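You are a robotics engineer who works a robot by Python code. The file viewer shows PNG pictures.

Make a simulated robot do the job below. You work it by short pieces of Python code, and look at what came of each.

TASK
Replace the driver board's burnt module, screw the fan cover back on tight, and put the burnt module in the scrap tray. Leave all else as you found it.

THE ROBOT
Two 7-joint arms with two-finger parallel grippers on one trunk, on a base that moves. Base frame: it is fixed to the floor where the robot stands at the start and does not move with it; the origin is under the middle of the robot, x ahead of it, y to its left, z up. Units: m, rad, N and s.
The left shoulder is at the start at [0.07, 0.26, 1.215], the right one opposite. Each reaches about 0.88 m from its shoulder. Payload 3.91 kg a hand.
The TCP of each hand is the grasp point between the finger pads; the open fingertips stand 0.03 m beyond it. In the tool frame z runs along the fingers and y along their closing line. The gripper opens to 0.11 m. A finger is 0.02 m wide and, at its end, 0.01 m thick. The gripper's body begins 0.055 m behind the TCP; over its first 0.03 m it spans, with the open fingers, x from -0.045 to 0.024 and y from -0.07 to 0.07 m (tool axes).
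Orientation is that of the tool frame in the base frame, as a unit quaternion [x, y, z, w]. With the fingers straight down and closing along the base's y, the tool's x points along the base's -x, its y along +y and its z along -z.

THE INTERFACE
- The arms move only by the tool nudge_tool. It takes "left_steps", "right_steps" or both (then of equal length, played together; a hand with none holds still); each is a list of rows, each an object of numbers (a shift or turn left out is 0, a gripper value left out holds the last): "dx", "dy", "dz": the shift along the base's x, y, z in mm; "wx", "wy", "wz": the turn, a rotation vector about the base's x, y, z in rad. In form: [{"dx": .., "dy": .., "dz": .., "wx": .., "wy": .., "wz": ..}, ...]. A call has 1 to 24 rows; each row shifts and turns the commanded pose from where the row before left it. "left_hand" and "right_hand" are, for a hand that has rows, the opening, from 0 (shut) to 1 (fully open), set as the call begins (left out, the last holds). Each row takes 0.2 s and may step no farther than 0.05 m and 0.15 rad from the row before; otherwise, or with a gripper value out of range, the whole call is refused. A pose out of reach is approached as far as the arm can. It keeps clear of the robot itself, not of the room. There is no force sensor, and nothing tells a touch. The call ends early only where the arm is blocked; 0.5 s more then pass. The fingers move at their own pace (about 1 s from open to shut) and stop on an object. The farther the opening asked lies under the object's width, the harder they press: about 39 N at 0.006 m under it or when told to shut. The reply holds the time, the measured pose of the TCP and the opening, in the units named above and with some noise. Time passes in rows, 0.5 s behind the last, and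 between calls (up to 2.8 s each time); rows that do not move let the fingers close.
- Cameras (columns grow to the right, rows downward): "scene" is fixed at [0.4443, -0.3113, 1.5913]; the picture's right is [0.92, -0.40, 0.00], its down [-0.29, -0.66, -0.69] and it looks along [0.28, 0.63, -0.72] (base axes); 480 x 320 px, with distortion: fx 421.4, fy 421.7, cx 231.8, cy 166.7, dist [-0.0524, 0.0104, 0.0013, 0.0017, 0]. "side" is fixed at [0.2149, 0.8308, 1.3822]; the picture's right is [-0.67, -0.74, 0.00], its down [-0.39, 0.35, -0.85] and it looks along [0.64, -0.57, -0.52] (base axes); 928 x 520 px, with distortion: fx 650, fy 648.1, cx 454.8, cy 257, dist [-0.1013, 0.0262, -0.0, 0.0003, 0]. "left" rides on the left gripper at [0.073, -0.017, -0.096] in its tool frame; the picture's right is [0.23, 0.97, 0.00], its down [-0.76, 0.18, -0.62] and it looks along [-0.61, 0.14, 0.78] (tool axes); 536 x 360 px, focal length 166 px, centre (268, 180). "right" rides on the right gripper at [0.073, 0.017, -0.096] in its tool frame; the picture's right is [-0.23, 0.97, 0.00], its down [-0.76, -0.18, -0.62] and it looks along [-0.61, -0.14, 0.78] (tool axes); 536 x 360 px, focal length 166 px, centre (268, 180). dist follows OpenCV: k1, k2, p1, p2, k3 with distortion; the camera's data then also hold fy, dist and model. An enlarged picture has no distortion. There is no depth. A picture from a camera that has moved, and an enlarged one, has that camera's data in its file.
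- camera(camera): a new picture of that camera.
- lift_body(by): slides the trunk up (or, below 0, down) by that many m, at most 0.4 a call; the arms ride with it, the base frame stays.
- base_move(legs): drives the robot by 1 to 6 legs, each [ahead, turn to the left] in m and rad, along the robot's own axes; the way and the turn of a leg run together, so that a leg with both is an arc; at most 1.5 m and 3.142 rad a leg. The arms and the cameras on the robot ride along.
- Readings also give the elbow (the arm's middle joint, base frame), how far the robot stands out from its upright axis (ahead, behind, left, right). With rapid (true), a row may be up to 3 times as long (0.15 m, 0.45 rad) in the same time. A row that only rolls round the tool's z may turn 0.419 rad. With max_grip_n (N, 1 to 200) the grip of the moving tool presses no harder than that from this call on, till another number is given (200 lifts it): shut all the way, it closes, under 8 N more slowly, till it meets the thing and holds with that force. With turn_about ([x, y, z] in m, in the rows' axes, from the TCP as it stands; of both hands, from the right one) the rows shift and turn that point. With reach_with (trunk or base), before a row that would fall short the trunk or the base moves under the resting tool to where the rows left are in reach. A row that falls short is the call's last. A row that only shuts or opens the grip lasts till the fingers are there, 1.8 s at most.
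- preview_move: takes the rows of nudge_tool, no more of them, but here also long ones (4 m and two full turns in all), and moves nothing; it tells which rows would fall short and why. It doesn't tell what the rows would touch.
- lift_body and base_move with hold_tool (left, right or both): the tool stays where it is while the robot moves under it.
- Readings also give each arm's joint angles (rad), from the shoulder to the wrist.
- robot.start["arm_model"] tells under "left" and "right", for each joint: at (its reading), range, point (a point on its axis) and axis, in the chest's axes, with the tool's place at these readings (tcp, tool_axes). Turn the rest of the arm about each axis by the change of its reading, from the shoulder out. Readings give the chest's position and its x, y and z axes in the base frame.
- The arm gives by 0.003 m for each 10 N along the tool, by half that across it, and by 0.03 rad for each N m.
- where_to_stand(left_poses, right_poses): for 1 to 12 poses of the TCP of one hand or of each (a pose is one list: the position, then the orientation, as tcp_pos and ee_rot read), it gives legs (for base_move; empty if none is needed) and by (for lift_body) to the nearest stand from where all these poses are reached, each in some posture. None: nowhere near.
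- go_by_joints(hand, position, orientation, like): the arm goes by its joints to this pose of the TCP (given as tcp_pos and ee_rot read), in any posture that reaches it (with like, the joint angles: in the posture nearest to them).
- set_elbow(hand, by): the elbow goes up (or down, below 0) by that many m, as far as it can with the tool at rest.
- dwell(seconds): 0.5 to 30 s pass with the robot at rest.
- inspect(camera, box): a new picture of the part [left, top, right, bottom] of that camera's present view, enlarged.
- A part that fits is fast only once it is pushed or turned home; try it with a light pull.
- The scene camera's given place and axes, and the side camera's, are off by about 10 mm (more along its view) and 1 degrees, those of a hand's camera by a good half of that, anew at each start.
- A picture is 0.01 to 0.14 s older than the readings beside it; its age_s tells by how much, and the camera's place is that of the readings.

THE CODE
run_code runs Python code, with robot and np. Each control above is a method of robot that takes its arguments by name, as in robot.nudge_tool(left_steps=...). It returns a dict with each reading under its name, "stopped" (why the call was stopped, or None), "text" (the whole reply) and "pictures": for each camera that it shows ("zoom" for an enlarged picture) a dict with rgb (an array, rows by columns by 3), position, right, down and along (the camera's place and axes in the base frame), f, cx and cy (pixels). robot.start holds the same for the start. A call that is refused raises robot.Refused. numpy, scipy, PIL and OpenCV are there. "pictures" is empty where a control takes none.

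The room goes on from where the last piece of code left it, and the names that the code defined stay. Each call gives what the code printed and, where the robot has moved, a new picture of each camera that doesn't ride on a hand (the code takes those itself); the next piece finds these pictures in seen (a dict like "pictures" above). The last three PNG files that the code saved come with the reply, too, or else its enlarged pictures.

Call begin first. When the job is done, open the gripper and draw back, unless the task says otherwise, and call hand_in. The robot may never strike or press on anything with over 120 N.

Request:
begin()

```text
The code runs in /workdir/runs/start0.
clock: 0.0
left_tcp_pos: [0.4683, 0.4566, 1.0071]
left_ee_rot: [0.0, 1.0, 0.0, 0.0]
left_width: 0.1097
left_joint angles: [2.016, 1.059, -2.019, 1.845, -1.459, 0.19, 2.32]
left_elbow: [0.268, 0.5756, 1.2937]
right_tcp_pos: [0.3154, 0.0252, 1.0868]
right_ee_rot: [0.0, 1.0, 0.0, 0.001]
right_width: 0.1103
right_joint angles: [2.079, -0.079, -1.538, 2.143, -1.272, 0.414, -2.419]
right_elbow: [0.3955, -0.2023, 1.3972]
trunk travel left (down, up): [-0.725, 0.215]
robot x, y, heading: [-0.0024, -0.0005, 0.001]
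stands out: [0.522, 0.284, 0.655, 0.323]
chest position: [0.0006, 0.0002, 1.2153]
chest axes: [[1.0, 0.0, -0.0002], [0.0, 1.0, -0.0002], [0.0002, 0.0002, 1.0]]
at 0 s; pictures: scene, side
```

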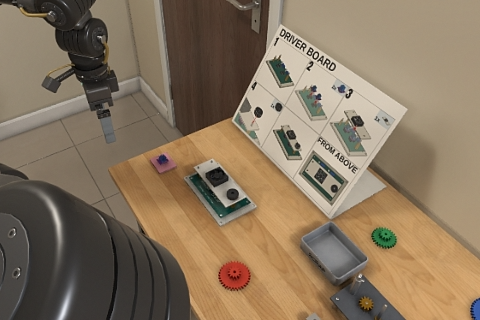

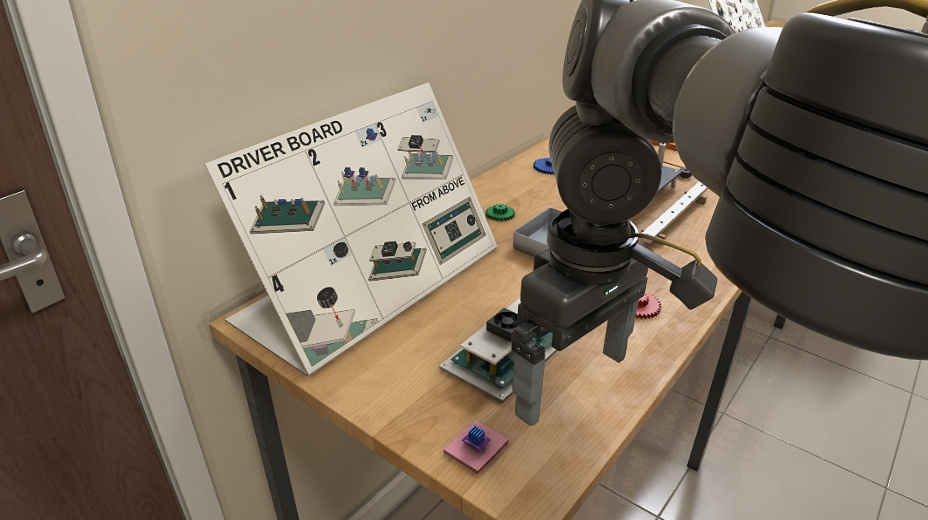

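```python
from PIL import Image
def save(p,name): Image.fromarray(np.asarray(p['rgb']).astype(np.uint8)).save(name)
print(robot.start.keys())
print(robot.start['arm_model'])
r=robot.inspect(camera='side',box=[200,70,510,380]); save(r['pictures']['zoom'],'a.png'); print(r['text'])
r=robot.inspect(camera='scene',box=[230,20,410,220]); save(r['pictures']['zoom'],'b.png')
r=robot.inspect(camera='scene',box=[140,140,270,235]); save(r['pictures']['zoom'],'c.png')
print({k:v for k,v in r['pictures']['zoom'].items() if k!='rgb'})
```

```text
dict_keys(['stopped', 'text', 'clock', 'left_tcp_pos', 'left_ee_rot', 'left_width', 'left_joint angles', 'left_elbow', 'right_tcp_pos', 'right_ee_rot', 'right_width', 'right_joint angles', 'right_elbow', 'trunk travel left (down, up)', 'robot x, y, heading', 'stands out', 'chest position', 'chest axes', 'pictures', 'arm_model'])
{'left': {'at': [2.01638, 1.05907, -2.02022, 1.84499, -1.45997, 0.19024, 2.31902], 'range': [[-1.15192, 2.96706], [-0.40143, 2.56563], [-2.56563, 2.56563], [0.03491, 2.51327], [-1.46608, 1.46608], [-2.00713, 2.00713], [-3.00197, 3.00197]], 'point': [[0.0698, 0.1875, 0.0001], [0.0698, 0.2599, 0.0001], [0.12, 0.3588, 0.0241], [0.2648, 0.5761, 0.0784], [0.4579, 0.4451, 0.0591], [0.4678, 0.4558, -0.0171], [0.4678, 0.4558, -0.0721]], 'axis': [[0.0, -1.0, -0.0002], [-0.4311, -0.0002, 0.9023], [-0.4419, -0.8718, -0.2113], [0.0465, 0.213, -0.9759], [-0.6679, -0.7198, -0.1889], [-0.7331, 0.6802, 0.0002], [0.0003, 0.0001, 1.0]], 'slides': [False, False, False, False, False, False, False], 'tcp': [0.4678, 0.4558, -0.2071], 'tool_axes': [[-1.0, -0.0003, 0.0003], [-0.0003, 1.0, -0.0001], [-0.0003, -0.0001, -1.0]]}, 'right': {'at': [2.07816, -0.07784, -1.53694, 2.14361, -1.27217, 0.41399, -2.41833], 'range': [[-1.15192, 2.96706],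 [-0.40143, 2.56563], [-2.56563, 2.56563], [0.03491, 2.51327], [-1.46608, 1.46608], [-2.00713, 2.00713], [-3.00197, 3.00197]], 'point': [[0.0698, -0.1881, 0.0], [0.0698, -0.2604, 0.0], [0.1687, -0.2516, 0.055], [0.3969, -0.2001, 0.1831], [0.2921, 0.0032, 0.1331], [0.3156, 0.0238, 0.0621], [0.3156, 0.0239, 0.0071]], 'axis': [[0.0, -1.0, -0.0002], [0.486, 0.0002, -0.874], [0.8713, 0.0777, 0.4845], [-0.4834, -0.0339, 0.8748], [0.6865, 0.6053, 0.4028], [-0.6613, 0.7501, 0.0], [0.0004, 0.0003, -1.0]], 'slides': [False, False, False, False, False, False, False], 'tcp': [0.3157, 0.0239, -0.1279], 'tool_axes': [[-1.0, 0.0007, -0.0004], [0.0007, 1.0, 0.0003], [0.0004, 0.0003, -1.0]]}}
1.63 times; it has an f, cx and cy of its own
{'position': array([ 0.4443, -0.3113,  1.5913]), 'right': array([ 0.9171, -0.3987,  0.    ]), 'down': array([-0.2878, -0.662 , -0.692 ]), 'along': array([ 0.2759,  0.6346, -0.7219]), 'f': 1415.7, 'cx': 330.6, 'cy': 89.9, 'age_s': 0.092}
at 0 s; pictures: a.png, b.png, c.png
```

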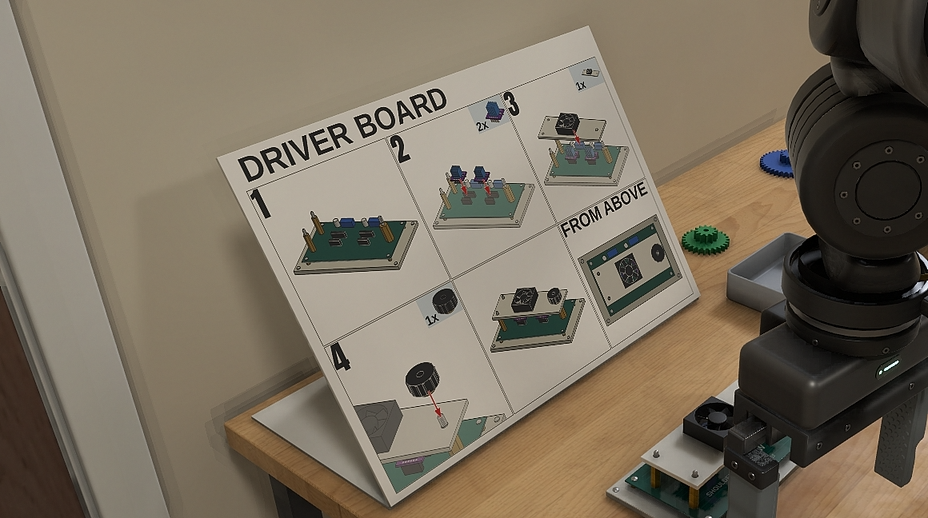

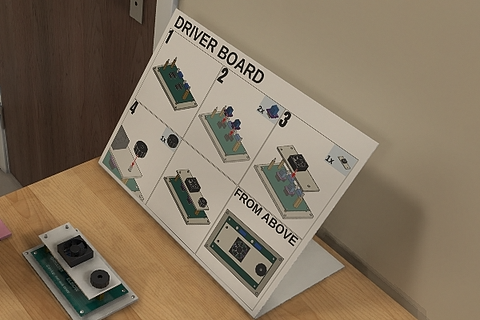

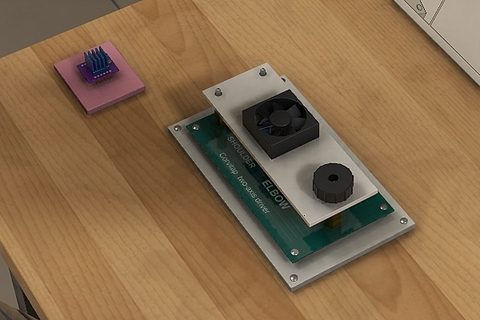

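```python
def zoom(cam,box,name):
    r=robot.inspect(camera=cam,box=box); p=r['pictures']['zoom']; save(p,name); return p
zoom('side',[225,170,345,260],'a.png')
zoom('side',[315,115,425,220],'b.png')
zoom('side',[375,95,470,195],'c.png')
```

```text
at 0 s; pictures: a.png, b.png, c.png
```

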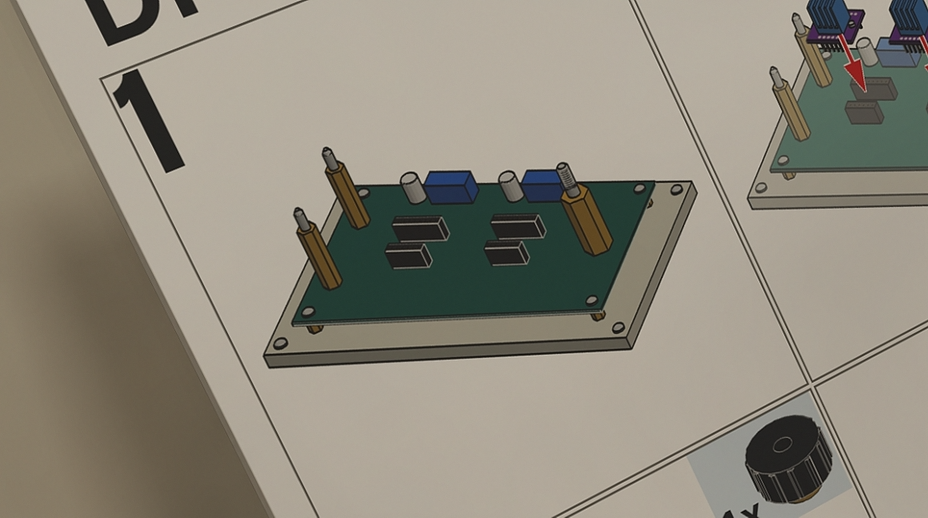

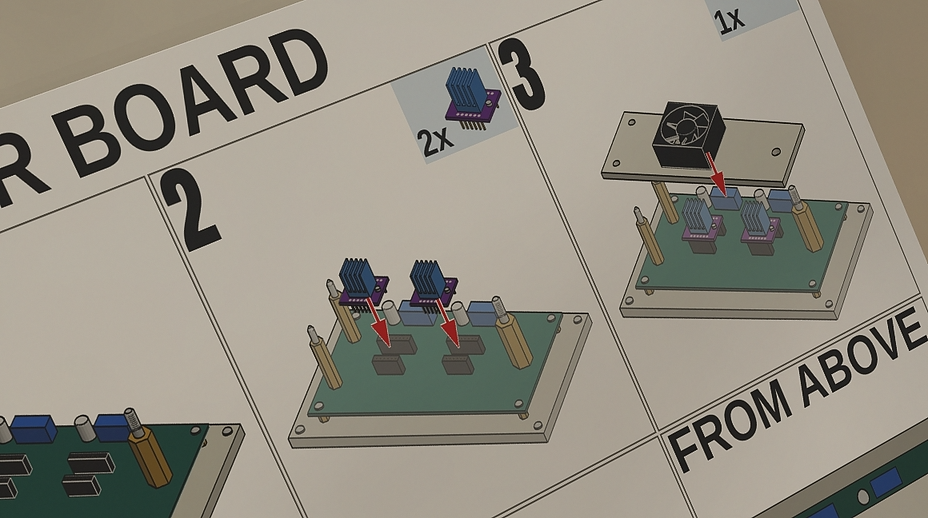

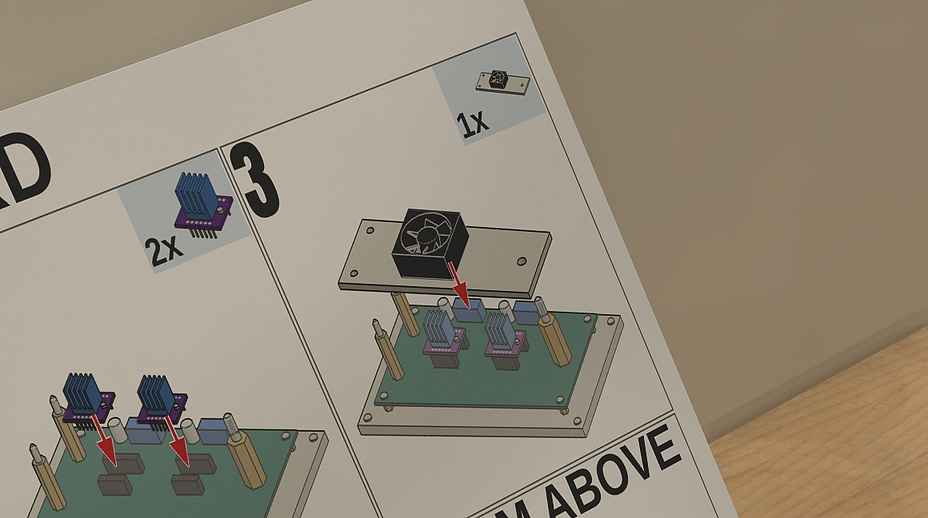

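```python
zoom('side',[265,230,385,370],'a.png')
zoom('side',[360,185,500,295],'b.png')
zoom('side',[435,410,525,480],'c.png')
```

```text
at 0 s; pictures: a.png, b.png, c.png
```

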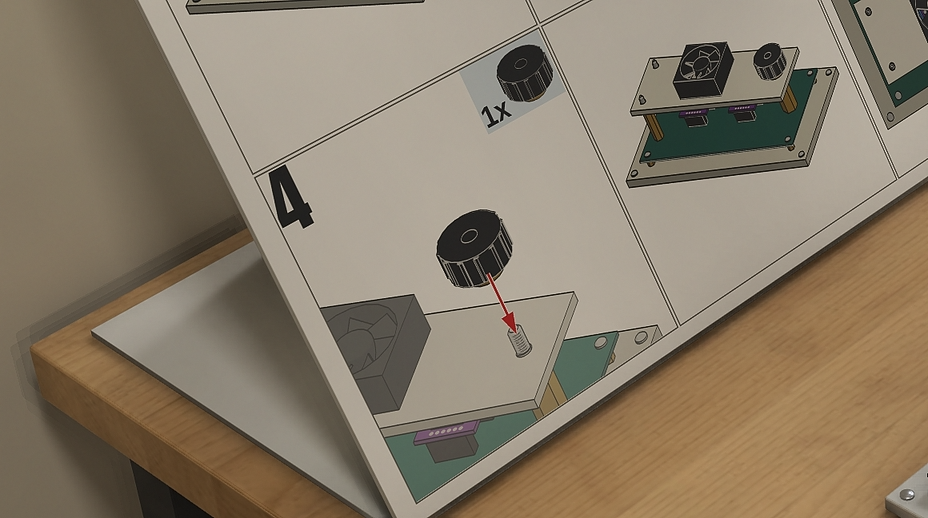

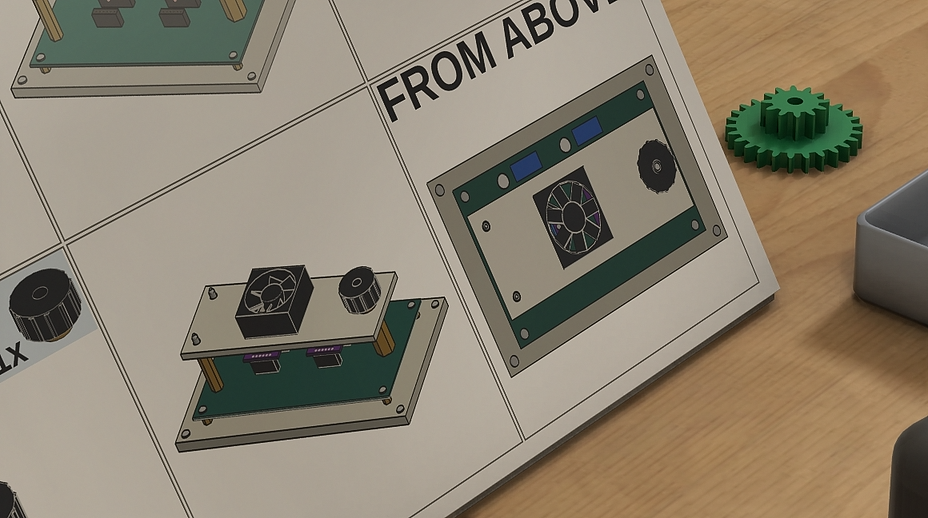

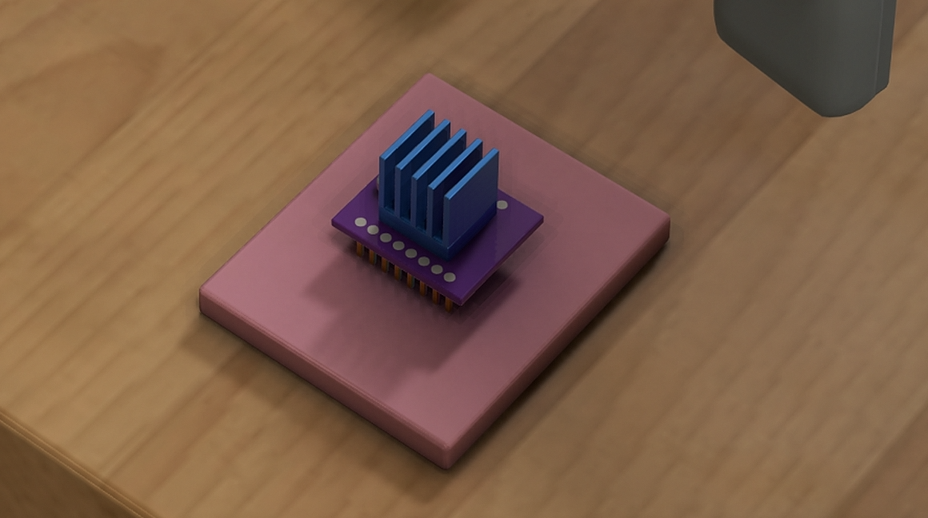

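```python
import cv2
from scipy.spatial.transform import Rotation as Rot
np.set_printoptions(precision=4,suppress=True)
r=robot.camera(camera='left'); print(r['text']); pl=r['pictures']['left']; save(pl,'a.png'); print({k:v for k,v in pl.items() if k!='rgb'})
r=robot.camera(camera='right'); pr=r['pictures']['right']; save(pr,'b.png')
print({k:v for k,v in robot.start['pictures']['scene'].items() if k!='rgb'})
def ray(p,u,v):
    if 'dist' in p and p['dist'] is not None:
        K=np.array([[p['f'],0,p['cx']],[0,p.get('fy',p['f']),p['cy']],[0,0,1.]])
        x,y=cv2.undistortPoints(np.array([[[u,v]]],float),K,np.array(p['dist'],float))[0,0]
    else:
        x,y=(u-p['cx'])/p['f'],(v-p['cy'])/p['f']
    d=x*np.array(p['right'])+y*np.array(p['down'])+np.array(p['along'])
    return np.array(p['position']),d/np.linalg.norm(d)
def tri(rays):
    A=np.zeros((3,3));b=np.zeros(3)
    for o,d in rays:
        M=np.eye(3)-np.outer(d,d);A+=M;b+=M@o
    x=np.linalg.solve(A,b)
    return x,[np.linalg.norm(np.cross(x-o,d)) for o,d in rays]
def onz(p,u,v,z):
    o,d=ray(p,u,v); return o+d*(z-o[2])/d[2]
S0=robot.start['pictures']['scene'];D0=robot.start['pictures']['side']
print('spare',tri([ray(S0,162,158),ray(D0,477,432)]))
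print('fan',tri([ray(S0,216.5,175),ray(D0,506,318)]))
print('green gear',tri([ray(S0,385,233),ray(D0,500,207)]))
print('table corner',tri([ray(S0,109,168),ray(D0,500,530)]))
```

```text
taken
{'position': array([0.3954, 0.4387, 1.1032]), 'right': array([-0.2271,  0.9739, -0.0006]), 'down': array([0.7608, 0.1777, 0.6242]), 'along': array([ 0.6079,  0.1413, -0.7813]), 'f': 166.0, 'cx': 268.0, 'cy': 180.0, 'age_s': 0.027}
{'position': array([ 0.4443, -0.3113,  1.5913]), 'right': array([ 0.9171, -0.3987,  0.    ]), 'down': array([-0.2878, -0.662 , -0.692 ]), 'along': array([ 0.2759,  0.6346, -0.7219]), 'f': 421.4, 'cx': 231.8, 'cy': 166.7, 'fy': 421.7, 'dist': array([-0.0524,  0.0104,  0.0013,  0.0017,  0.    ]), 'model': 'radial', 'age_s': 0.092}
spare (array([0.5861, 0.4622, 0.8265]), [np.float64(0.0017925230253994823), np.float64(0.0017925230253995573)])
fan (array([0.6811, 0.3193, 0.8641]), [np.float64(0.0025829237030141256), np.float64(0.0025829237030138056)])
green gear (array([0.9659, 0.0426, 0.8271]), [np.float64(0.001299272097203923), np.float64(0.0012992720972039619)])
table corner (array([0.4696, 0.5188, 0.8006]), [np.float64(0.020106734983313824), np.float64(0.02010673498331387)])
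at 0 s; pictures: a.png, b.png
```

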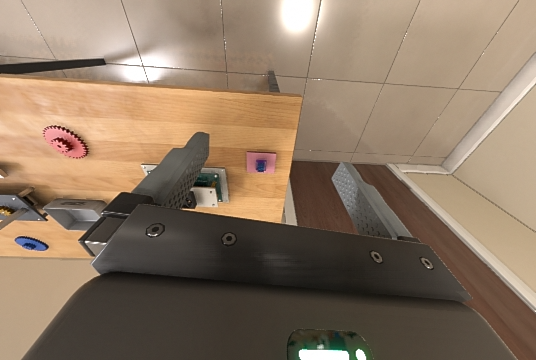

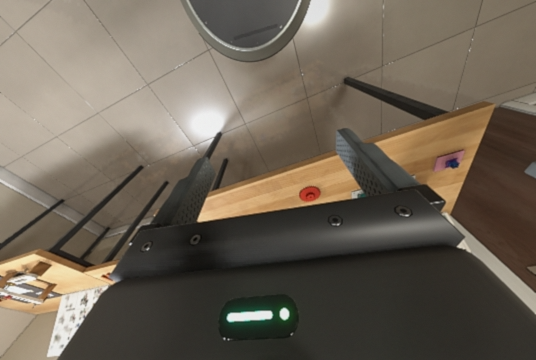

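```python
zt=0.805
for n,(u,v) in dict(corner=(303,96),edge2=(0,74),spare=(261,162)).items(): print(n,onz(pl,u,v,zt))
for n,(u,v) in dict(corner=(109,168),edge=(195,320),tray1=(301,238),tray2=(331,222),tray3=(367,259),tray4=(338,278),plac1=(232,121),plac2=(331,219),red=(234,276),b1=(185,178),b2=(220,225),b3=(256,207)).items(): print(n,onz(S0,u,v,zt+0.005))
qd=[0,1,0,0]
def qyaw(a): return (Rot.from_rotvec([0,0,a])*Rot.from_quat([0,1,0,0])).as_quat()
poses=[[0.68,0.28,0.86,*qyaw(a)] for a in (0,1.57,-1.57)]+[[0.586,0.46,0.83,*qyaw(0)],[0.82,0.04,0.88,*qyaw(0)]]
r=robot.where_to_stand(left_poses=[list(map(float,p)) for p in poses]); print(r['text'])
r=robot.preview_move(right_steps=[dict(dx=-50,dy=-330,dz=-50)]); print(r['text'])
```

```text
corner [0.443  0.5085 0.805 ]
edge2 [0.519 0.048 0.805]
spare [0.5833 0.4671 0.805 ]
corner [0.451  0.4976 0.81  ]
edge [0.5163 0.0314 0.81  ]
tray1 [0.7962 0.1142 0.81  ]
tray2 [0.8811 0.1247 0.81  ]
tray3 [0.8987 0.0108 0.81  ]
tray4 [ 0.8169 -0.0022  0.81  ]
plac1 [0.8158 0.5418 0.81  ]
plac2 [0.8858 0.1319 0.81  ]
red [0.6226 0.0878 0.81  ]
b1 [0.6197 0.3864 0.81  ]
b2 [0.6453 0.2183 0.81  ]
b3 [0.7428 0.2325 0.81  ]
legs: [[0.0, -0.588], [0.2704, 0.0], [0.0, 0.588]]
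by: 0.0
right hand would fall short: row 1 (row 1: joint 4 at its end (1 is at the shoulder); short by 0.214 m and 0.0 rad; the last pose is in reach with the trunk moved by -0.25 m; with reach_with the robot looks for a place from which the rows are in reach)
at 0 s; pictures: scene, side
```

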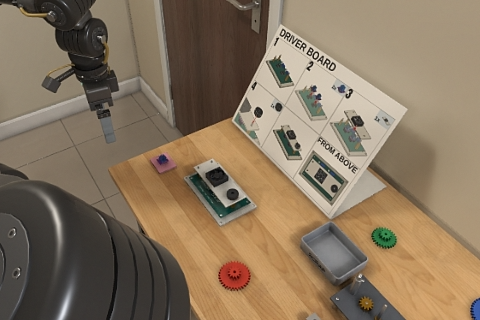

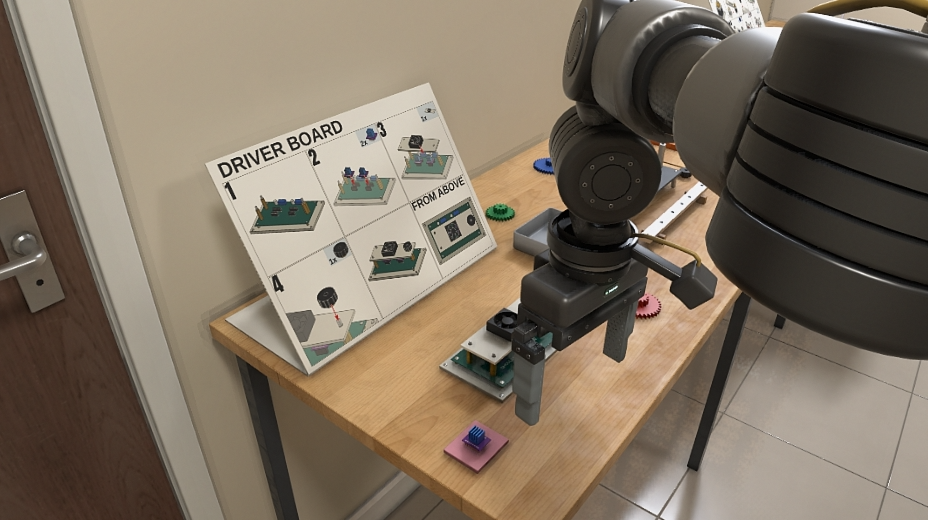

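```python
from scipy.optimize import least_squares
AM=robot.start['arm_model']
def fk(hand,q):
    m=AM[hand]; R=np.eye(3); t=np.zeros(3); pts=[]
    for i in range(7):
        a=np.array(m['axis'][i]); a=a/np.linalg.norm(a); p=np.array(m['point'][i])
        pts.append(R@p+t)
        Ri=Rot.from_rotvec(a*(q[i]-m['at'][i])).as_matrix()
        t=R@(p-Ri@p)+t; R=R@Ri
    return R@np.array(m['tcp'])+t, R@np.array(m['tool_axes']).T, np.array(pts)
def ik(hand,pos,Rm,q0):
    rg=np.array(AM[hand]['range'])
    def f(q):
        p,R,_=fk(hand,q); return np.r_[(p-pos)*10,Rot.from_matrix(R@Rm.T).as_rotvec(),0.003*(q-q0)]
    s=least_squares(f,np.clip(q0,rg[:,0]+0.03,rg[:,1]-0.03),bounds=(rg[:,0]+0.02,rg[:,1]-0.02))
    return s.x,np.linalg.norm(s.fun[:6])
for q in ([0,0.1,0,0.3,0,0,0],[0,0.2,0,1.5,0,0,0],[-0.5,0.2,0,2.0,0,0,0],[0.5,0.6,-0.8,1.8,-0.5,0.5,-1.5]):
    p,R,pts=fk('right',np.array(q,float)); print(q,p,R[:,2],'elbow',pts[3],'wrist',pts[5])
Rd=Rot.from_quat([0,1,0,0]).as_matrix()
for pos in ([0.2,-0.45,-0.3],[0.25,-0.45,-0.25],[0.1,-0.5,-0.4],[0.15,-0.42,-0.5],[0.3,-0.35,-0.3]):
    q,e=ik('right',np.array(pos),Rd,np.array(AM['right']['at'])); print(pos,q,e,fk('right',q)[2][3])
```

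```text
[0, 0.1, 0, 0.3, 0, 0, 0] [ 0.219  -0.3466 -0.8606] [ 0.2957 -0.0951 -0.9505] elbow [ 0.1009 -0.2981 -0.3765] wrist [ 0.1628 -0.3284 -0.68  ]
[0, 0.2, 0, 1.5, 0, 0, 0] [ 0.5971 -0.3487 -0.4358] [ 0.9975 -0.014  -0.0692] elbow [ 0.1009 -0.3355 -0.3709] wrist [ 0.4076 -0.3459 -0.4226]
[-0.5, 0.2, 0, 2.0, 0, 0, 0] [ 0.4138 -0.2998 -0.4097] [ 0.9935  0.0827 -0.0778] elbow [-0.0807 -0.3355 -0.3404] wrist [ 0.225  -0.3154 -0.3949]
[0.5, 0.6, -0.8, 1.8, -0.5, 0.5, -1.5] [ 0.4688 -0.0486 -0.2485] [0.0769 0.9839 0.1615] elbow [ 0.2446 -0.4556 -0.2748] wrist [ 0.4542 -0.2356 -0.2793]
[0.2, -0.45, -0.3] [ 1.932   0.9955 -2.5456  2.4933 -1.3426 -0.0666 -2.982 ] 0.637199413989716 [ 0.2851 -0.5684  0.0538]
[0.25, -0.45, -0.25] [ 2.1912  0.9769 -2.5456  2.4933 -1.3613  0.0953 -2.982 ] 0.5941718925759019 [ 0.2688 -0.5643  0.1106]
[0.1, -0.5, -0.4] [ 1.0486  1.1445 -2.5456  2.4933 -1.4461 -1.4382 -2.9678] 0.46648715334649604 [ 0.2064 -0.5977 -0.1083]
[0.15, -0.42, -0.5] [ 0.8516  0.9113 -2.1743  2.3339 -1.4461 -1.2031 -2.982 ] 0.3165969640135179 [ 0.2479 -0.5438 -0.1793]
[0.3, -0.35, -0.3] [ 1.9149  0.7812 -2.3341  2.4933 -1.1955 -0.1048 -2.982 ] 0.2625634818891346 [ 0.3448 -0.511   0.0758]
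at 0 s; pictures: none, as the robot has not moved
```

```python
def arc_rows(p0,c,a_tot,n,dr=0,dz=0,turn=1.0):
    rows=[];prev=np.array(p0[:2]);v=prev-c;r0=np.linalg.norm(v);a0=np.arctan2(v[1],v[0])
    for i in range(1,n+1):
        a=a0+a_tot*i/n; rr=r0+dr*i/n; p=c+rr*np.array([np.cos(a),np.sin(a)])
        rows.append(dict(dx=float((p-prev)[0]*1e3),dy=float((p-prev)[1]*1e3),dz=dz*1e3/n,wz=turn*a_tot/n));prev=p
    return rows
for turn in (1.0,0.5):
  for dr in (0.0,0.06):
    rows=arc_rows([0.3154,0.0252],np.array([0.07,-0.26]),-1.9,20,dr=dr,dz=-0.05,turn=turn)
    print(turn,dr,robot.preview_move(right_steps=rows)['text'])
```

```text
1.0 0.0 right hand would fall short: row 17, 18, 19, 20 (row 17: joint 3, 5 at its end (1 is at the shoulder); short by 0.034 m and 0.087 rad; another posture of the arm reaches the last pose; with reach_with the robot looks for a place from which the rows are in reach)
1.0 0.06 right hand would fall short: row 17, 18, 19, 20 (row 17: joint 3, 5 at its end (1 is at the shoulder); short by 0.026 m and 0.052 rad; another posture of the arm reaches the last pose; with reach_with the robot looks for a place from which the rows are in reach)
0.5 0.0 right hand would fall short: row 14, 15, 16, 17, 18, 19, 20 (row 14: joint 3, 7 at its end (1 is at the shoulder); short by 0.031 m and 0.035 rad; another posture of the arm reaches the last pose; with reach_with the robot looks for a place from which the rows are in reach)
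0.5 0.06 right hand would fall short: row 12, 13, 14, 15, 16, 17, 18, 19 (row 12: joint 3, 7 at its end (1 is at the shoulder); short by 0.018 m and 0.017 rad; another posture of the arm reaches the last pose; with reach_with the robot looks for a place from which the rows are in reach)
at 0 s; pictures: scene, side
```

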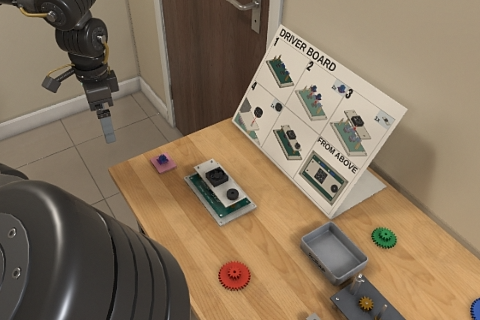

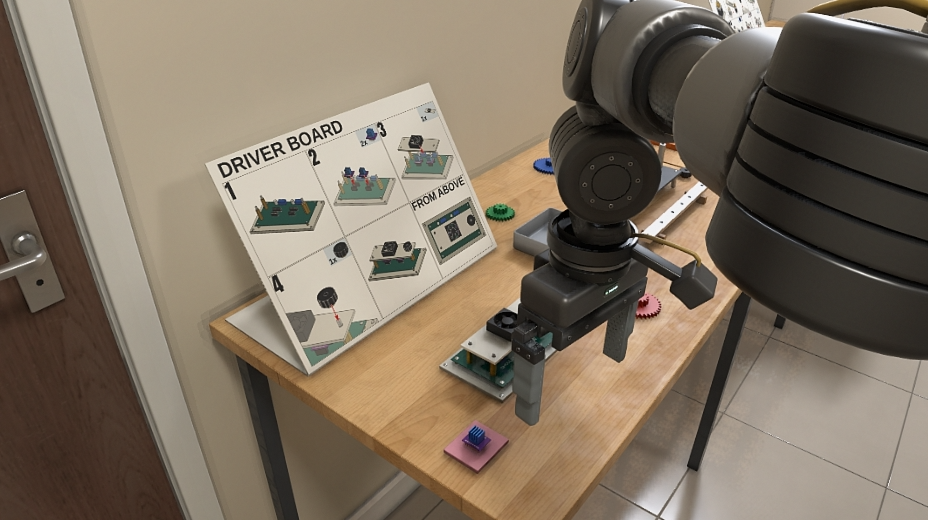

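```python
rows=arc_rows([0.3154,0.0252],np.array([0.07,-0.26]),-1.9,20,dr=0.06,dz=0.0,turn=1.0)[:15]
print(robot.preview_move(right_steps=rows)['text'])
r=robot.nudge_tool(right_steps=rows); print(r['text'])
r=robot.camera(camera='right'); save(r['pictures']['right'],'a.png')
```

```text
every row is in reach
clock: 3.5
left_tcp_pos: [0.4681, 0.4562, 1.0074]
left_ee_rot: [0.0, 1.0, 0.0, 0.0]
left_width: 0.1097
left_joint angles: [2.016, 1.059, -2.021, 1.843, -1.459, 0.19, 2.318]
left_elbow: [0.268, 0.5756, 1.2937]
right_tcp_pos: [0.4254, -0.4856, 1.0859]
right_ee_rot: [0.652, 0.758, 0.004, -0.002]
right_width: 0.1103
right_joint angles: [2.519, 1.079, -2.423, 1.937, -1.45, 0.382, -2.59]
right_elbow: [0.2021, -0.585, 1.3601]
right joints allow a turn about the tool's z of: [5.585, -0.349]
trunk travel left (down, up): [-0.725, 0.215]
robot x, y, heading: [-0.0024, -0.0005, 0.001]
stands out: [0.522, 0.284, 0.654, 0.666]
chest position: [0.0001, 0.0, 1.2142]
chest axes: [[1.0, 0.0001, 0.0001], [-0.0001, 1.0, 0.0004], [-0.0001, -0.0004, 1.0]]
at 4 s; pictures: scene, side, a.png
```

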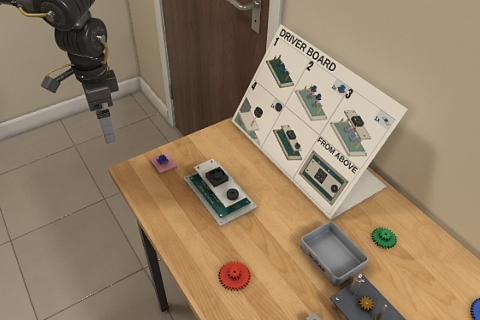

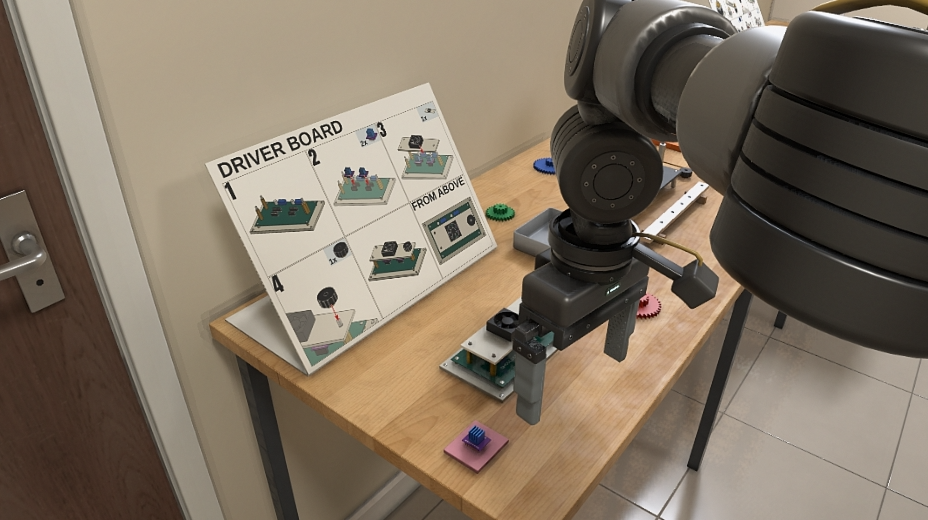

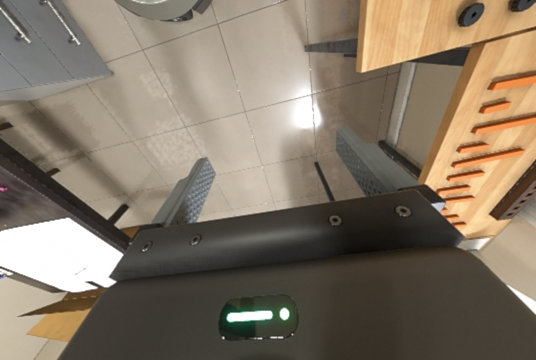

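```python
REF={'scene':seen['scene'],'side':seen['side']}
REF['board_scene']=zoom('scene',[160,145,280,230],'ref1.png')
REF['tray_scene']=zoom('scene',[280,205,400,295],'ref2.png')
rg=np.array(AM['left']['range'])
def ikm(pos,Rm,q0):
    mid=rg.mean(1);hw=(rg[:,1]-rg[:,0])/2
    def f(q):
        p,R,_=fk('left',q); return np.r_[(p-pos)*30,3*Rot.from_matrix(R@Rm.T).as_rotvec(),0.03*((q-mid)/hw)[:6]**4]
    s=least_squares(f,np.clip(q0,rg[:,0]+0.03,rg[:,1]-0.03),bounds=(rg[:,0]-[0,0,0,0,0,0,9],rg[:,1]+[0,0,0,0,0,0,9]),max_nfev=60)
    q=s.x
    return q,np.linalg.norm(s.fun[:6]),np.min(np.minimum(q-rg[:,0],rg[:,1]-q)[:6])
W=[(0.68,0.3,0.84),(0.68,0.3,0.97),(0.586,0.462,0.84),(0.83,0.07,0.87)]
for b in [(0.17,0,0),(0.2,-0.08,0),(0.2,-0.15,0)]:
  for h in (0,0.08,0.15):
    out=[]
    for w in W:
        q,e,m=ikm(np.array(w)-[b[0],b[1],1.215+h],Rd,np.array(AM['left']['at']))
        out.append((round(e,2),round(m,2)))
    print(b,h,[(float(a),float(c)) for a,c in out])
```

```text
(0.17, 0, 0) 0 [(0.0, 0.34), (0.0, 0.3), (0.0, 0.29), (0.0, 0.21)]
(0.17, 0, 0) 0.08 [(0.0, 0.38), (0.0, 0.32), (0.0, 0.4), (0.02, 0.0)]
(0.17, 0, 0) 0.15 [(0.0, 0.42), (0.0, 0.35), (0.0, 0.49), (0.31, 0.0)]
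(0.2, -0.08, 0) 0 [(0.0, 0.32), (0.0, 0.25), (0.0, 0.28), (0.0, 0.33)]
(0.2, -0.08, 0) 0.08 [(0.0, 0.39), (0.0, 0.29), (0.0, 0.43), (0.0, 0.33)]
(0.2, -0.08, 0) 0.15 [(0.0, 0.45), (0.0, 0.34), (0.0, 0.54), (0.0, 0.36)]
(0.2, -0.15, 0) 0 [(0.0, 0.31), (0.0, 0.2), (0.0, 0.28), (0.0, 0.33)]
(0.2, -0.15, 0) 0.08 [(0.0, 0.39), (0.0, 0.27), (0.0, 0.44), (0.0, 0.34)]
(0.2, -0.15, 0) 0.15 [(0.0, 0.46), (0.0, 0.33), (0.0, 0.55), (0.0, 0.36)]
at 4 s; pictures: ref1.png, ref2.png
```

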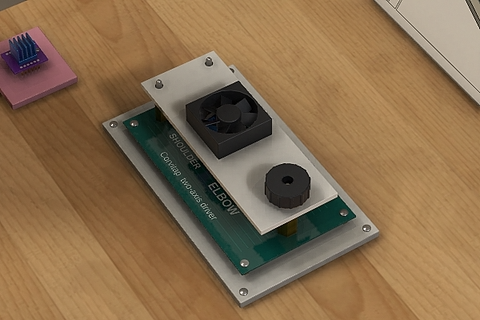

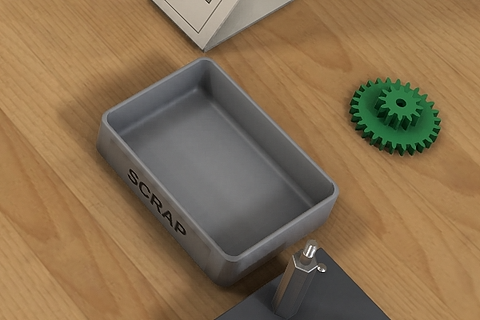

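```python
r=robot.lift_body(by=0.08); print(r['stopped'])
r=robot.base_move(legs=[[0,-0.4],[0.206,0],[0,0.4]]); print(r['text'])
r=robot.camera(camera='left'); save(r['pictures']['left'],'a.png')
```

```text
None
clock: 9.8
left_tcp_pos: [0.6532, 0.3809, 1.088]
left_ee_rot: [-0.004, 1.0, 0.0, 0.001]
left_width: 0.1097
left_joint angles: [2.014, 1.059, -2.018, 1.845, -1.461, 0.19, 2.318]
left_elbow: [0.448, 0.5003, 1.3723]
right_tcp_pos: [0.6188, -0.5617, 1.1674]
right_ee_rot: [0.649, 0.761, -0.001, -0.002]
right_width: 0.1103
right_joint angles: [2.525, 1.065, -2.443, 1.937, -1.436, 0.387, -2.587]
right_elbow: [0.4022, -0.6589, 1.4469]
trunk travel left (down, up): [-0.805, 0.135]
robot x, y, heading: [0.1906, -0.0767, 0.011]
stands out: [0.522, 0.284, 0.654, 0.664]
chest position: [0.1897, -0.0802, 1.2942]
chest axes: [[1.0, 0.0085, 0.0001], [-0.0085, 1.0, 0.0003], [-0.0001, -0.0003, 1.0]]
at 10 s; pictures: scene, side, a.png
```

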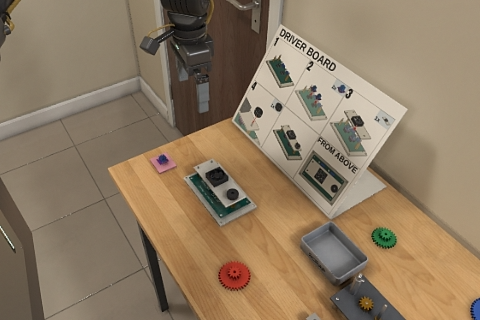

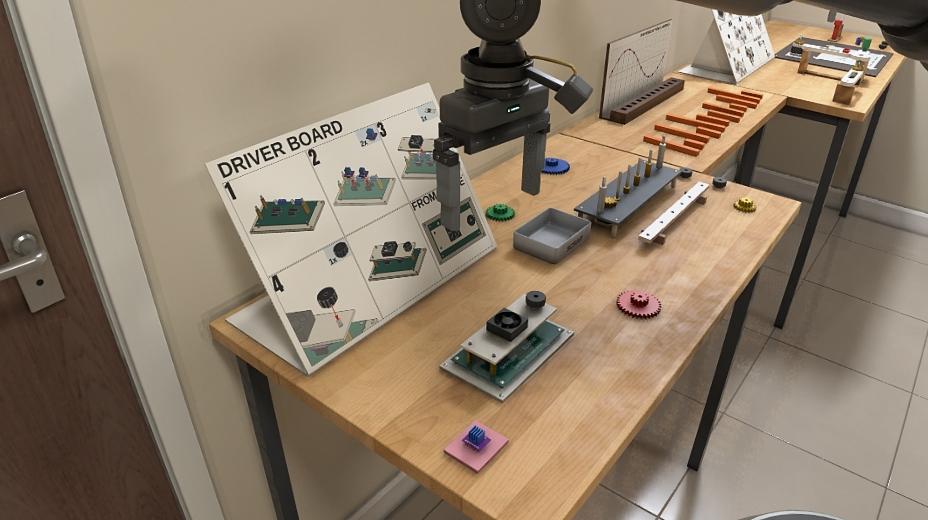

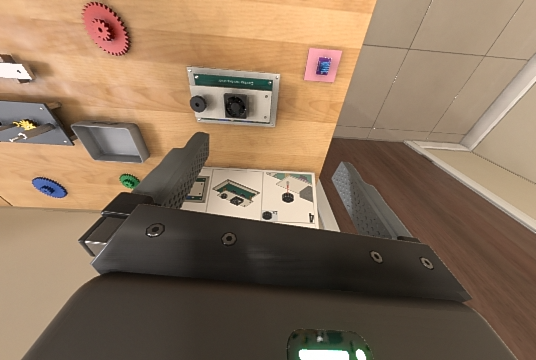

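```python
ST={}
def upd(r):
    if 'left_tcp_pos' in r:
        ST['p']=np.array(r['left_tcp_pos']);ST['R']=Rot.from_quat(r['left_ee_rot']).as_matrix();ST['w']=r['left_width'];ST['q']=np.array(r['left_joint angles']);ST['r']=r
    return r
def Ry(a,tx=0,ty=0): return Rot.from_rotvec([0,0,a]).as_matrix()@Rot.from_rotvec([tx,ty,0]).as_matrix()@Rd
def yaw_of(R): return np.arctan2(-R[0,1],R[1,1])
def stat(tag=''):
    print(tag,'p',ST['p'],'yaw %.4f'%yaw_of(ST['R']),'z',ST['R'][:,2],'w',ST['w'],'q',ST['q'],'stop',ST['r']['stopped'])
def rel(d=(0,0,0),w=(0,0,0),step=0.03,wstep=0.14,hand=None,pad=0,**kw):
    d=np.array(d,float);w=np.array(w,float)
    n=max(1,int(np.ceil(max(np.linalg.norm(d)/step,np.linalg.norm(w)/wstep)-1e-9)))
    row=dict(dx=d[0]*1e3/n,dy=d[1]*1e3/n,dz=d[2]*1e3/n,wx=w[0]/n,wy=w[1]/n,wz=w[2]/n)
    row={k:float(v) for k,v in row.items()}
    rows=[row]*n+[dict(dx=0.)]*pad
    while rows:
        a=dict(left_steps=rows[:24],**kw)
        if hand is not None: a['left_hand']=float(hand)
        r=upd(robot.nudge_tool(**a)); rows=rows[24:]
        if r['stopped']: print('STOPPED',r['stopped']); break
    return r
def goto(p,R=None,**kw):
    w=np.zeros(3) if R is None else Rot.from_matrix(R@ST['R'].T).as_rotvec()
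    return rel(np.array(p)-ST['p'],w,**kw)
r=upd(robot.dwell(seconds=0.5)); print(r['left_ee_rot'],r['left_tcp_pos'])
goto([0.70,0.31,0.98],Ry(0.15)); stat()
for i in range(4):
    upd(robot.dwell(seconds=0.5)); stat()
r=robot.camera(camera='left'); save(r['pictures']['left'],'a.png'); print(r.keys())
p=zoom('left',[170,30,350,150],'b.png'); print({k:v for k,v in p.items() if k!='rgb'},p['rgb'].shape)
```

```text
[-0.004, 1.0, 0.0, 0.001] [0.6534, 0.3813, 1.0877]
 p [0.7019 0.311  0.9803] yaw 0.1522 z [-0.0081  0.0014 -1.    ] w 0.1097 q [ 1.78   0.815 -2.121  1.712 -1.166  0.093  2.59 ] stop None
 p [0.7021 0.3109 0.9806] yaw 0.1502 z [-0.006  -0.0005 -1.    ] w 0.1097 q [ 1.782  0.817 -2.121  1.714 -1.166  0.091  2.588] stop None
 p [0.702  0.311  0.9807] yaw 0.1502 z [-0.006  -0.0005 -1.    ] w 0.1097 q [ 1.782  0.817 -2.121  1.714 -1.166  0.091  2.588] stop None
 p [0.7019 0.3111 0.9807] yaw 0.1502 z [-0.006  -0.0005 -1.    ] w 0.1097 q [ 1.782  0.817 -2.121  1.714 -1.166  0.091  2.588] stop None
 p [0.7019 0.3111 0.9807] yaw 0.1502 z [-0.006  -0.0005 -1.    ] w 0.1097 q [ 1.782  0.817 -2.121  1.714 -1.166  0.091  2.588] stop None
dict_keys(['stopped', 'text', 'taken', 'pictures'])
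{'position': array([0.6338, 0.2814, 1.0763]), 'right': array([-0.3723,  0.9281,  0.0029]), 'down': array([0.7295, 0.2907, 0.6191]), 'along': array([ 0.5737,  0.2326, -0.7853]), 'f': 494.4, 'cx': 291.8, 'cy': 448.0, 'age_s': 0.016} (360, 536, 3)
at 14 s; pictures: scene, side, a.png, b.png
```

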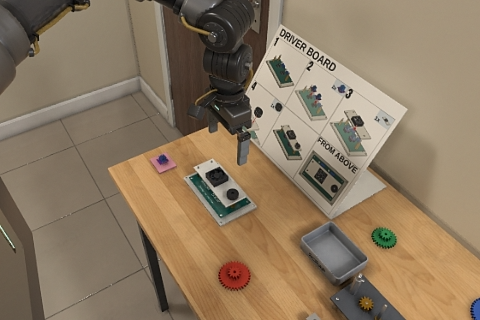

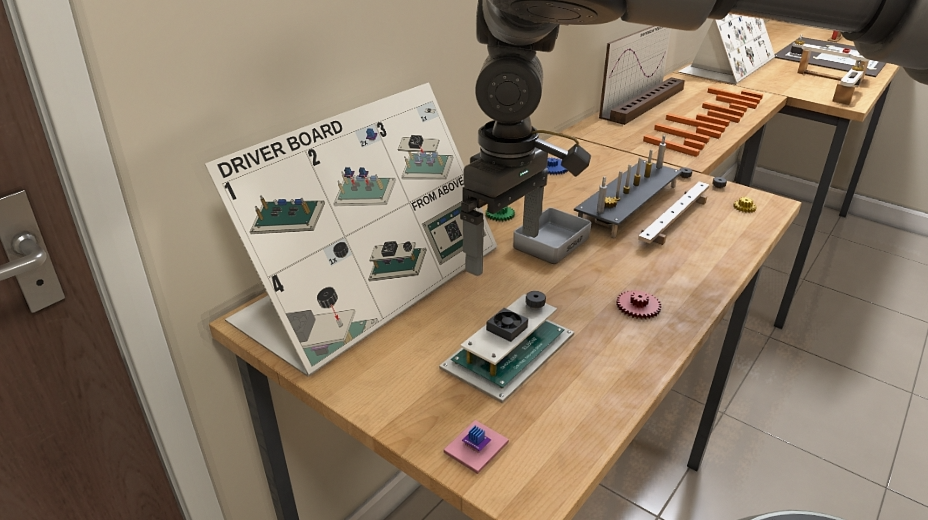

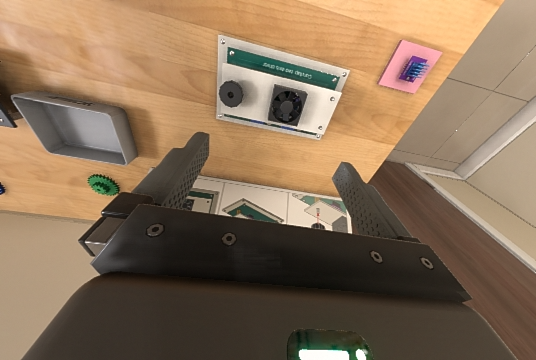

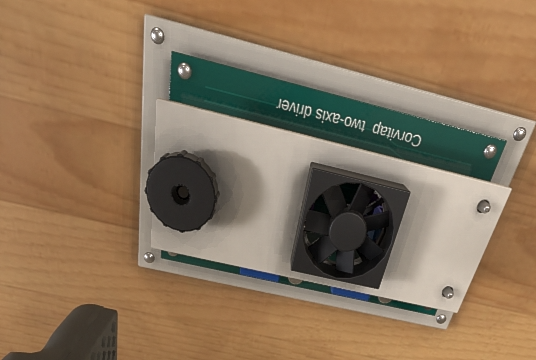

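```python
def meta(p): return {k:v for k,v in p.items() if k!='rgb'}
def mosaic(cam='left',box=(134,0,402,180),s=4):
    W,H={'left':(536,360),'right':(536,360),'scene':(480,320),'side':(928,520)}[cam]
    tw,th=W/s,H/s
    nx=int(np.ceil((box[2]-box[0])/tw-1e-6));ny=int(np.ceil((box[3]-box[1])/th-1e-6))
    tiles=[]
    for j in range(ny):
        for i in range(nx):
            b=[box[0]+i*tw,box[1]+j*th,box[0]+(i+1)*tw,box[1]+(j+1)*th]
            tiles.append(robot.inspect(camera=cam,box=[float(x) for x in b])['pictures']['zoom'])
    t0=tiles[0]; img=np.zeros((ny*H,nx*W,3),np.uint8)
    for k,t in enumerate(tiles):
        j,i=divmod(k,nx); img[j*H:(j+1)*H,i*W:(i+1)*W]=t['rgb']
        if abs(t['f']-t0['f'])>0.2 or abs(t['cx']+i*W-t0['cx'])>0.3 or abs(t['cy']+j*H-t0['cy'])>0.3: print('tile mismatch',k,t['f'],t['cx']+i*W,t['cy']+j*H,t0['f'],t0['cx'],t0['cy'])
    out=dict(rgb=img,f=t0['f'],cx=t0['cx'],cy=t0['cy'],cam=cam)
    for k in ('position','right','down','along'): out[k]=np.mean([t[k] for t in tiles],0)
    out['tcp']=ST['p'].copy();out['Rt']=ST['R'].copy()
    return out
import time
t=time.time()
CAL=[]
def settle(s=0.5): return upd(robot.dwell(seconds=s))
m=mosaic('left',(0,0,536,180),4); CAL.append(m); print(time.time()-t, meta(m))
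goto([0.69,0.30,0.935],Ry(0.15)); settle(); stat()
m=mosaic('left',(0,0,536,180),4); CAL.append(m); save(m,'a.png')
print(ST['r']['text'])
```

```text
3.509805679321289 {'f': 664.1, 'cx': 1072.0, 'cy': 720.0, 'cam': 'left', 'position': array([0.6338, 0.2814, 1.0763]), 'right': array([-0.3723,  0.9281,  0.0029]), 'down': array([0.7295, 0.2907, 0.6191]), 'along': array([ 0.5737,  0.2326, -0.7853]), 'tcp': array([0.7019, 0.3111, 0.9807]), 'Rt': array([[-0.9887, -0.1496, -0.006 ],
       [-0.1496,  0.9887, -0.0005],
       [ 0.006 ,  0.0005, -1.    ]])}
 p [0.6895 0.299  0.9327] yaw 0.1502 z [ 0.002   0.0002 -1.    ] w 0.1097 q [ 1.674  0.815 -2.115  1.731 -1.093 -0.003  2.609] stop None
clock: 15.1
left_tcp_pos: [0.6895, 0.299, 0.9327]
left_ee_rot: [-0.075, 0.997, 0.0, 0.001]
left_width: 0.1097
left_joint angles: [1.674, 0.815, -2.115, 1.731, -1.093, -0.003, 2.609]
left_elbow: [0.5397, 0.4393, 1.307]
right_tcp_pos: [0.6184, -0.5611, 1.1658]
right_ee_rot: [0.649, 0.761, -0.001, -0.002]
right_width: 0.1103
right_joint angles: [2.525, 1.065, -2.443, 1.937, -1.438, 0.387, -2.587]
right_elbow: [0.4022, -0.6589, 1.4469]
trunk travel left (down, up): [-0.805, 0.135]
robot x, y, heading: [0.1906, -0.0767, 0.011]
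stands out: [0.558, 0.284, 0.599, 0.664]
chest position: [0.1908, -0.0787, 1.2952]
chest axes: [[1.0, 0.0086, -0.0003], [-0.0086, 1.0, -0.0001], [0.0003, 0.0001, 1.0]]
at 15 s; pictures: scene, side
```

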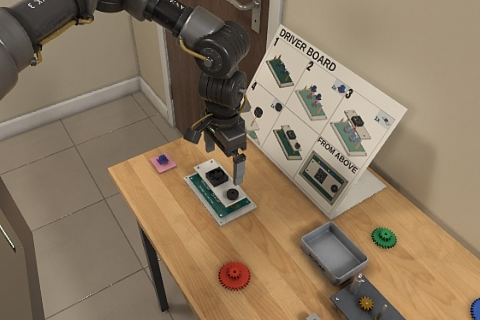

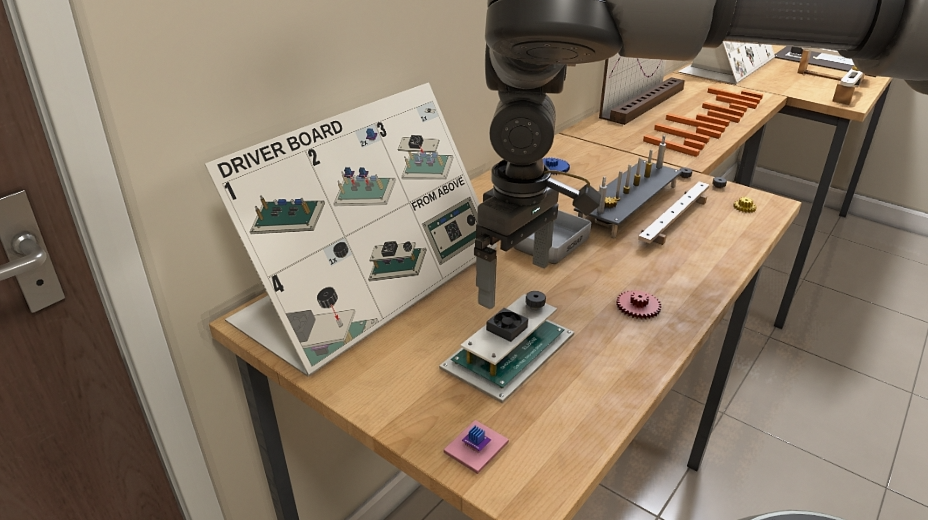

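```python
import os; print(os.getcwd(),os.listdir('.'))
FIX=[]
for k in range(6):
    rel(w=(0,0,-0.8),wstep=0.2); settle(); stat(k)
    CAL.append(mosaic('left',(0,0,536,180),4))
print(ST['r']['text'])
Image.fromarray(CAL[1]['rgb']).resize((1072,360)).save('a.png')
Image.fromarray(CAL[4]['rgb']).resize((1072,360)).save('b.png')
```

```text
/workdir/runs/start0 ['now.json', '.link', 'ref1.png', '.new', 'a.png', '.mark', 'c.png', '.shown', 'printed.txt', 'ref2.png', 'pics', 'b.png']
0 p [0.6888 0.2983 0.9341] yaw -0.6454 z [-0.0006 -0.0019 -1.    ] w 0.1097 q [ 1.684  0.801 -2.155  1.728 -1.061  0.005  1.82 ] stop None
1 p [0.6888 0.2985 0.9327] yaw -1.4476 z [ 0.0003 -0.0056 -1.    ] w 0.1097 q [ 1.714  0.798 -2.187  1.735 -1.047  0.024  1.026] stop None
2 p [0.69   0.2975 0.9353] yaw -2.2483 z [-0.0054 -0.0026 -1.    ] w 0.1097 q [ 1.735  0.789 -2.203  1.744 -1.047  0.035  0.239] stop None
3 p [0.6899 0.2968 0.9342] yaw -3.0496 z [-0.0021  0.0019 -1.    ] w 0.1097 q [ 1.702  0.799 -2.162  1.735 -1.068  0.014 -0.576] stop None
4 p [0.6899 0.2966 0.9337] yaw 2.4348 z [-0.0005  0.0044 -1.    ] w 0.1097 q [ 1.723  0.792 -2.19   1.744 -1.056  0.021 -1.363] stop None
5 p [0.6888 0.2987 0.9345] yaw 1.6302 z [ 0.0027  0.0057 -1.    ] w 0.1097 q [ 1.714  0.798 -2.178  1.745 -1.059  0.009 -2.171] stop None
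clock: 25.7
left_tcp_pos: [0.6888, 0.2987, 0.9345]
left_ee_rot: [0.728, -0.686, -0.001, -0.003]
left_width: 0.1097
left_joint angles: [1.714, 0.798, -2.178, 1.745, -1.059, 0.009, -2.171]
left_elbow: [0.5394, 0.4367, 1.3153]
right_tcp_pos: [0.6197, -0.5616, 1.1647]
right_ee_rot: [0.649, 0.761, -0.001, -0.002]
right_width: 0.1103
right_joint angles: [2.529, 1.065, -2.443, 1.936, -1.44, 0.391, -2.588]
right_elbow: [0.4002, -0.6583, 1.4435]
trunk travel left (down, up): [-0.805, 0.135]
robot x, y, heading: [0.1906, -0.0767, 0.011]
stands out: [0.573, 0.284, 0.596, 0.664]
chest position: [0.1897, -0.0795, 1.2927]
chest axes: [[1.0, 0.0086, -0.0002], [-0.0086, 1.0, 0.0002], [0.0002, -0.0001, 1.0]]
at 26 s; pictures: scene, side, a.png, b.png
```

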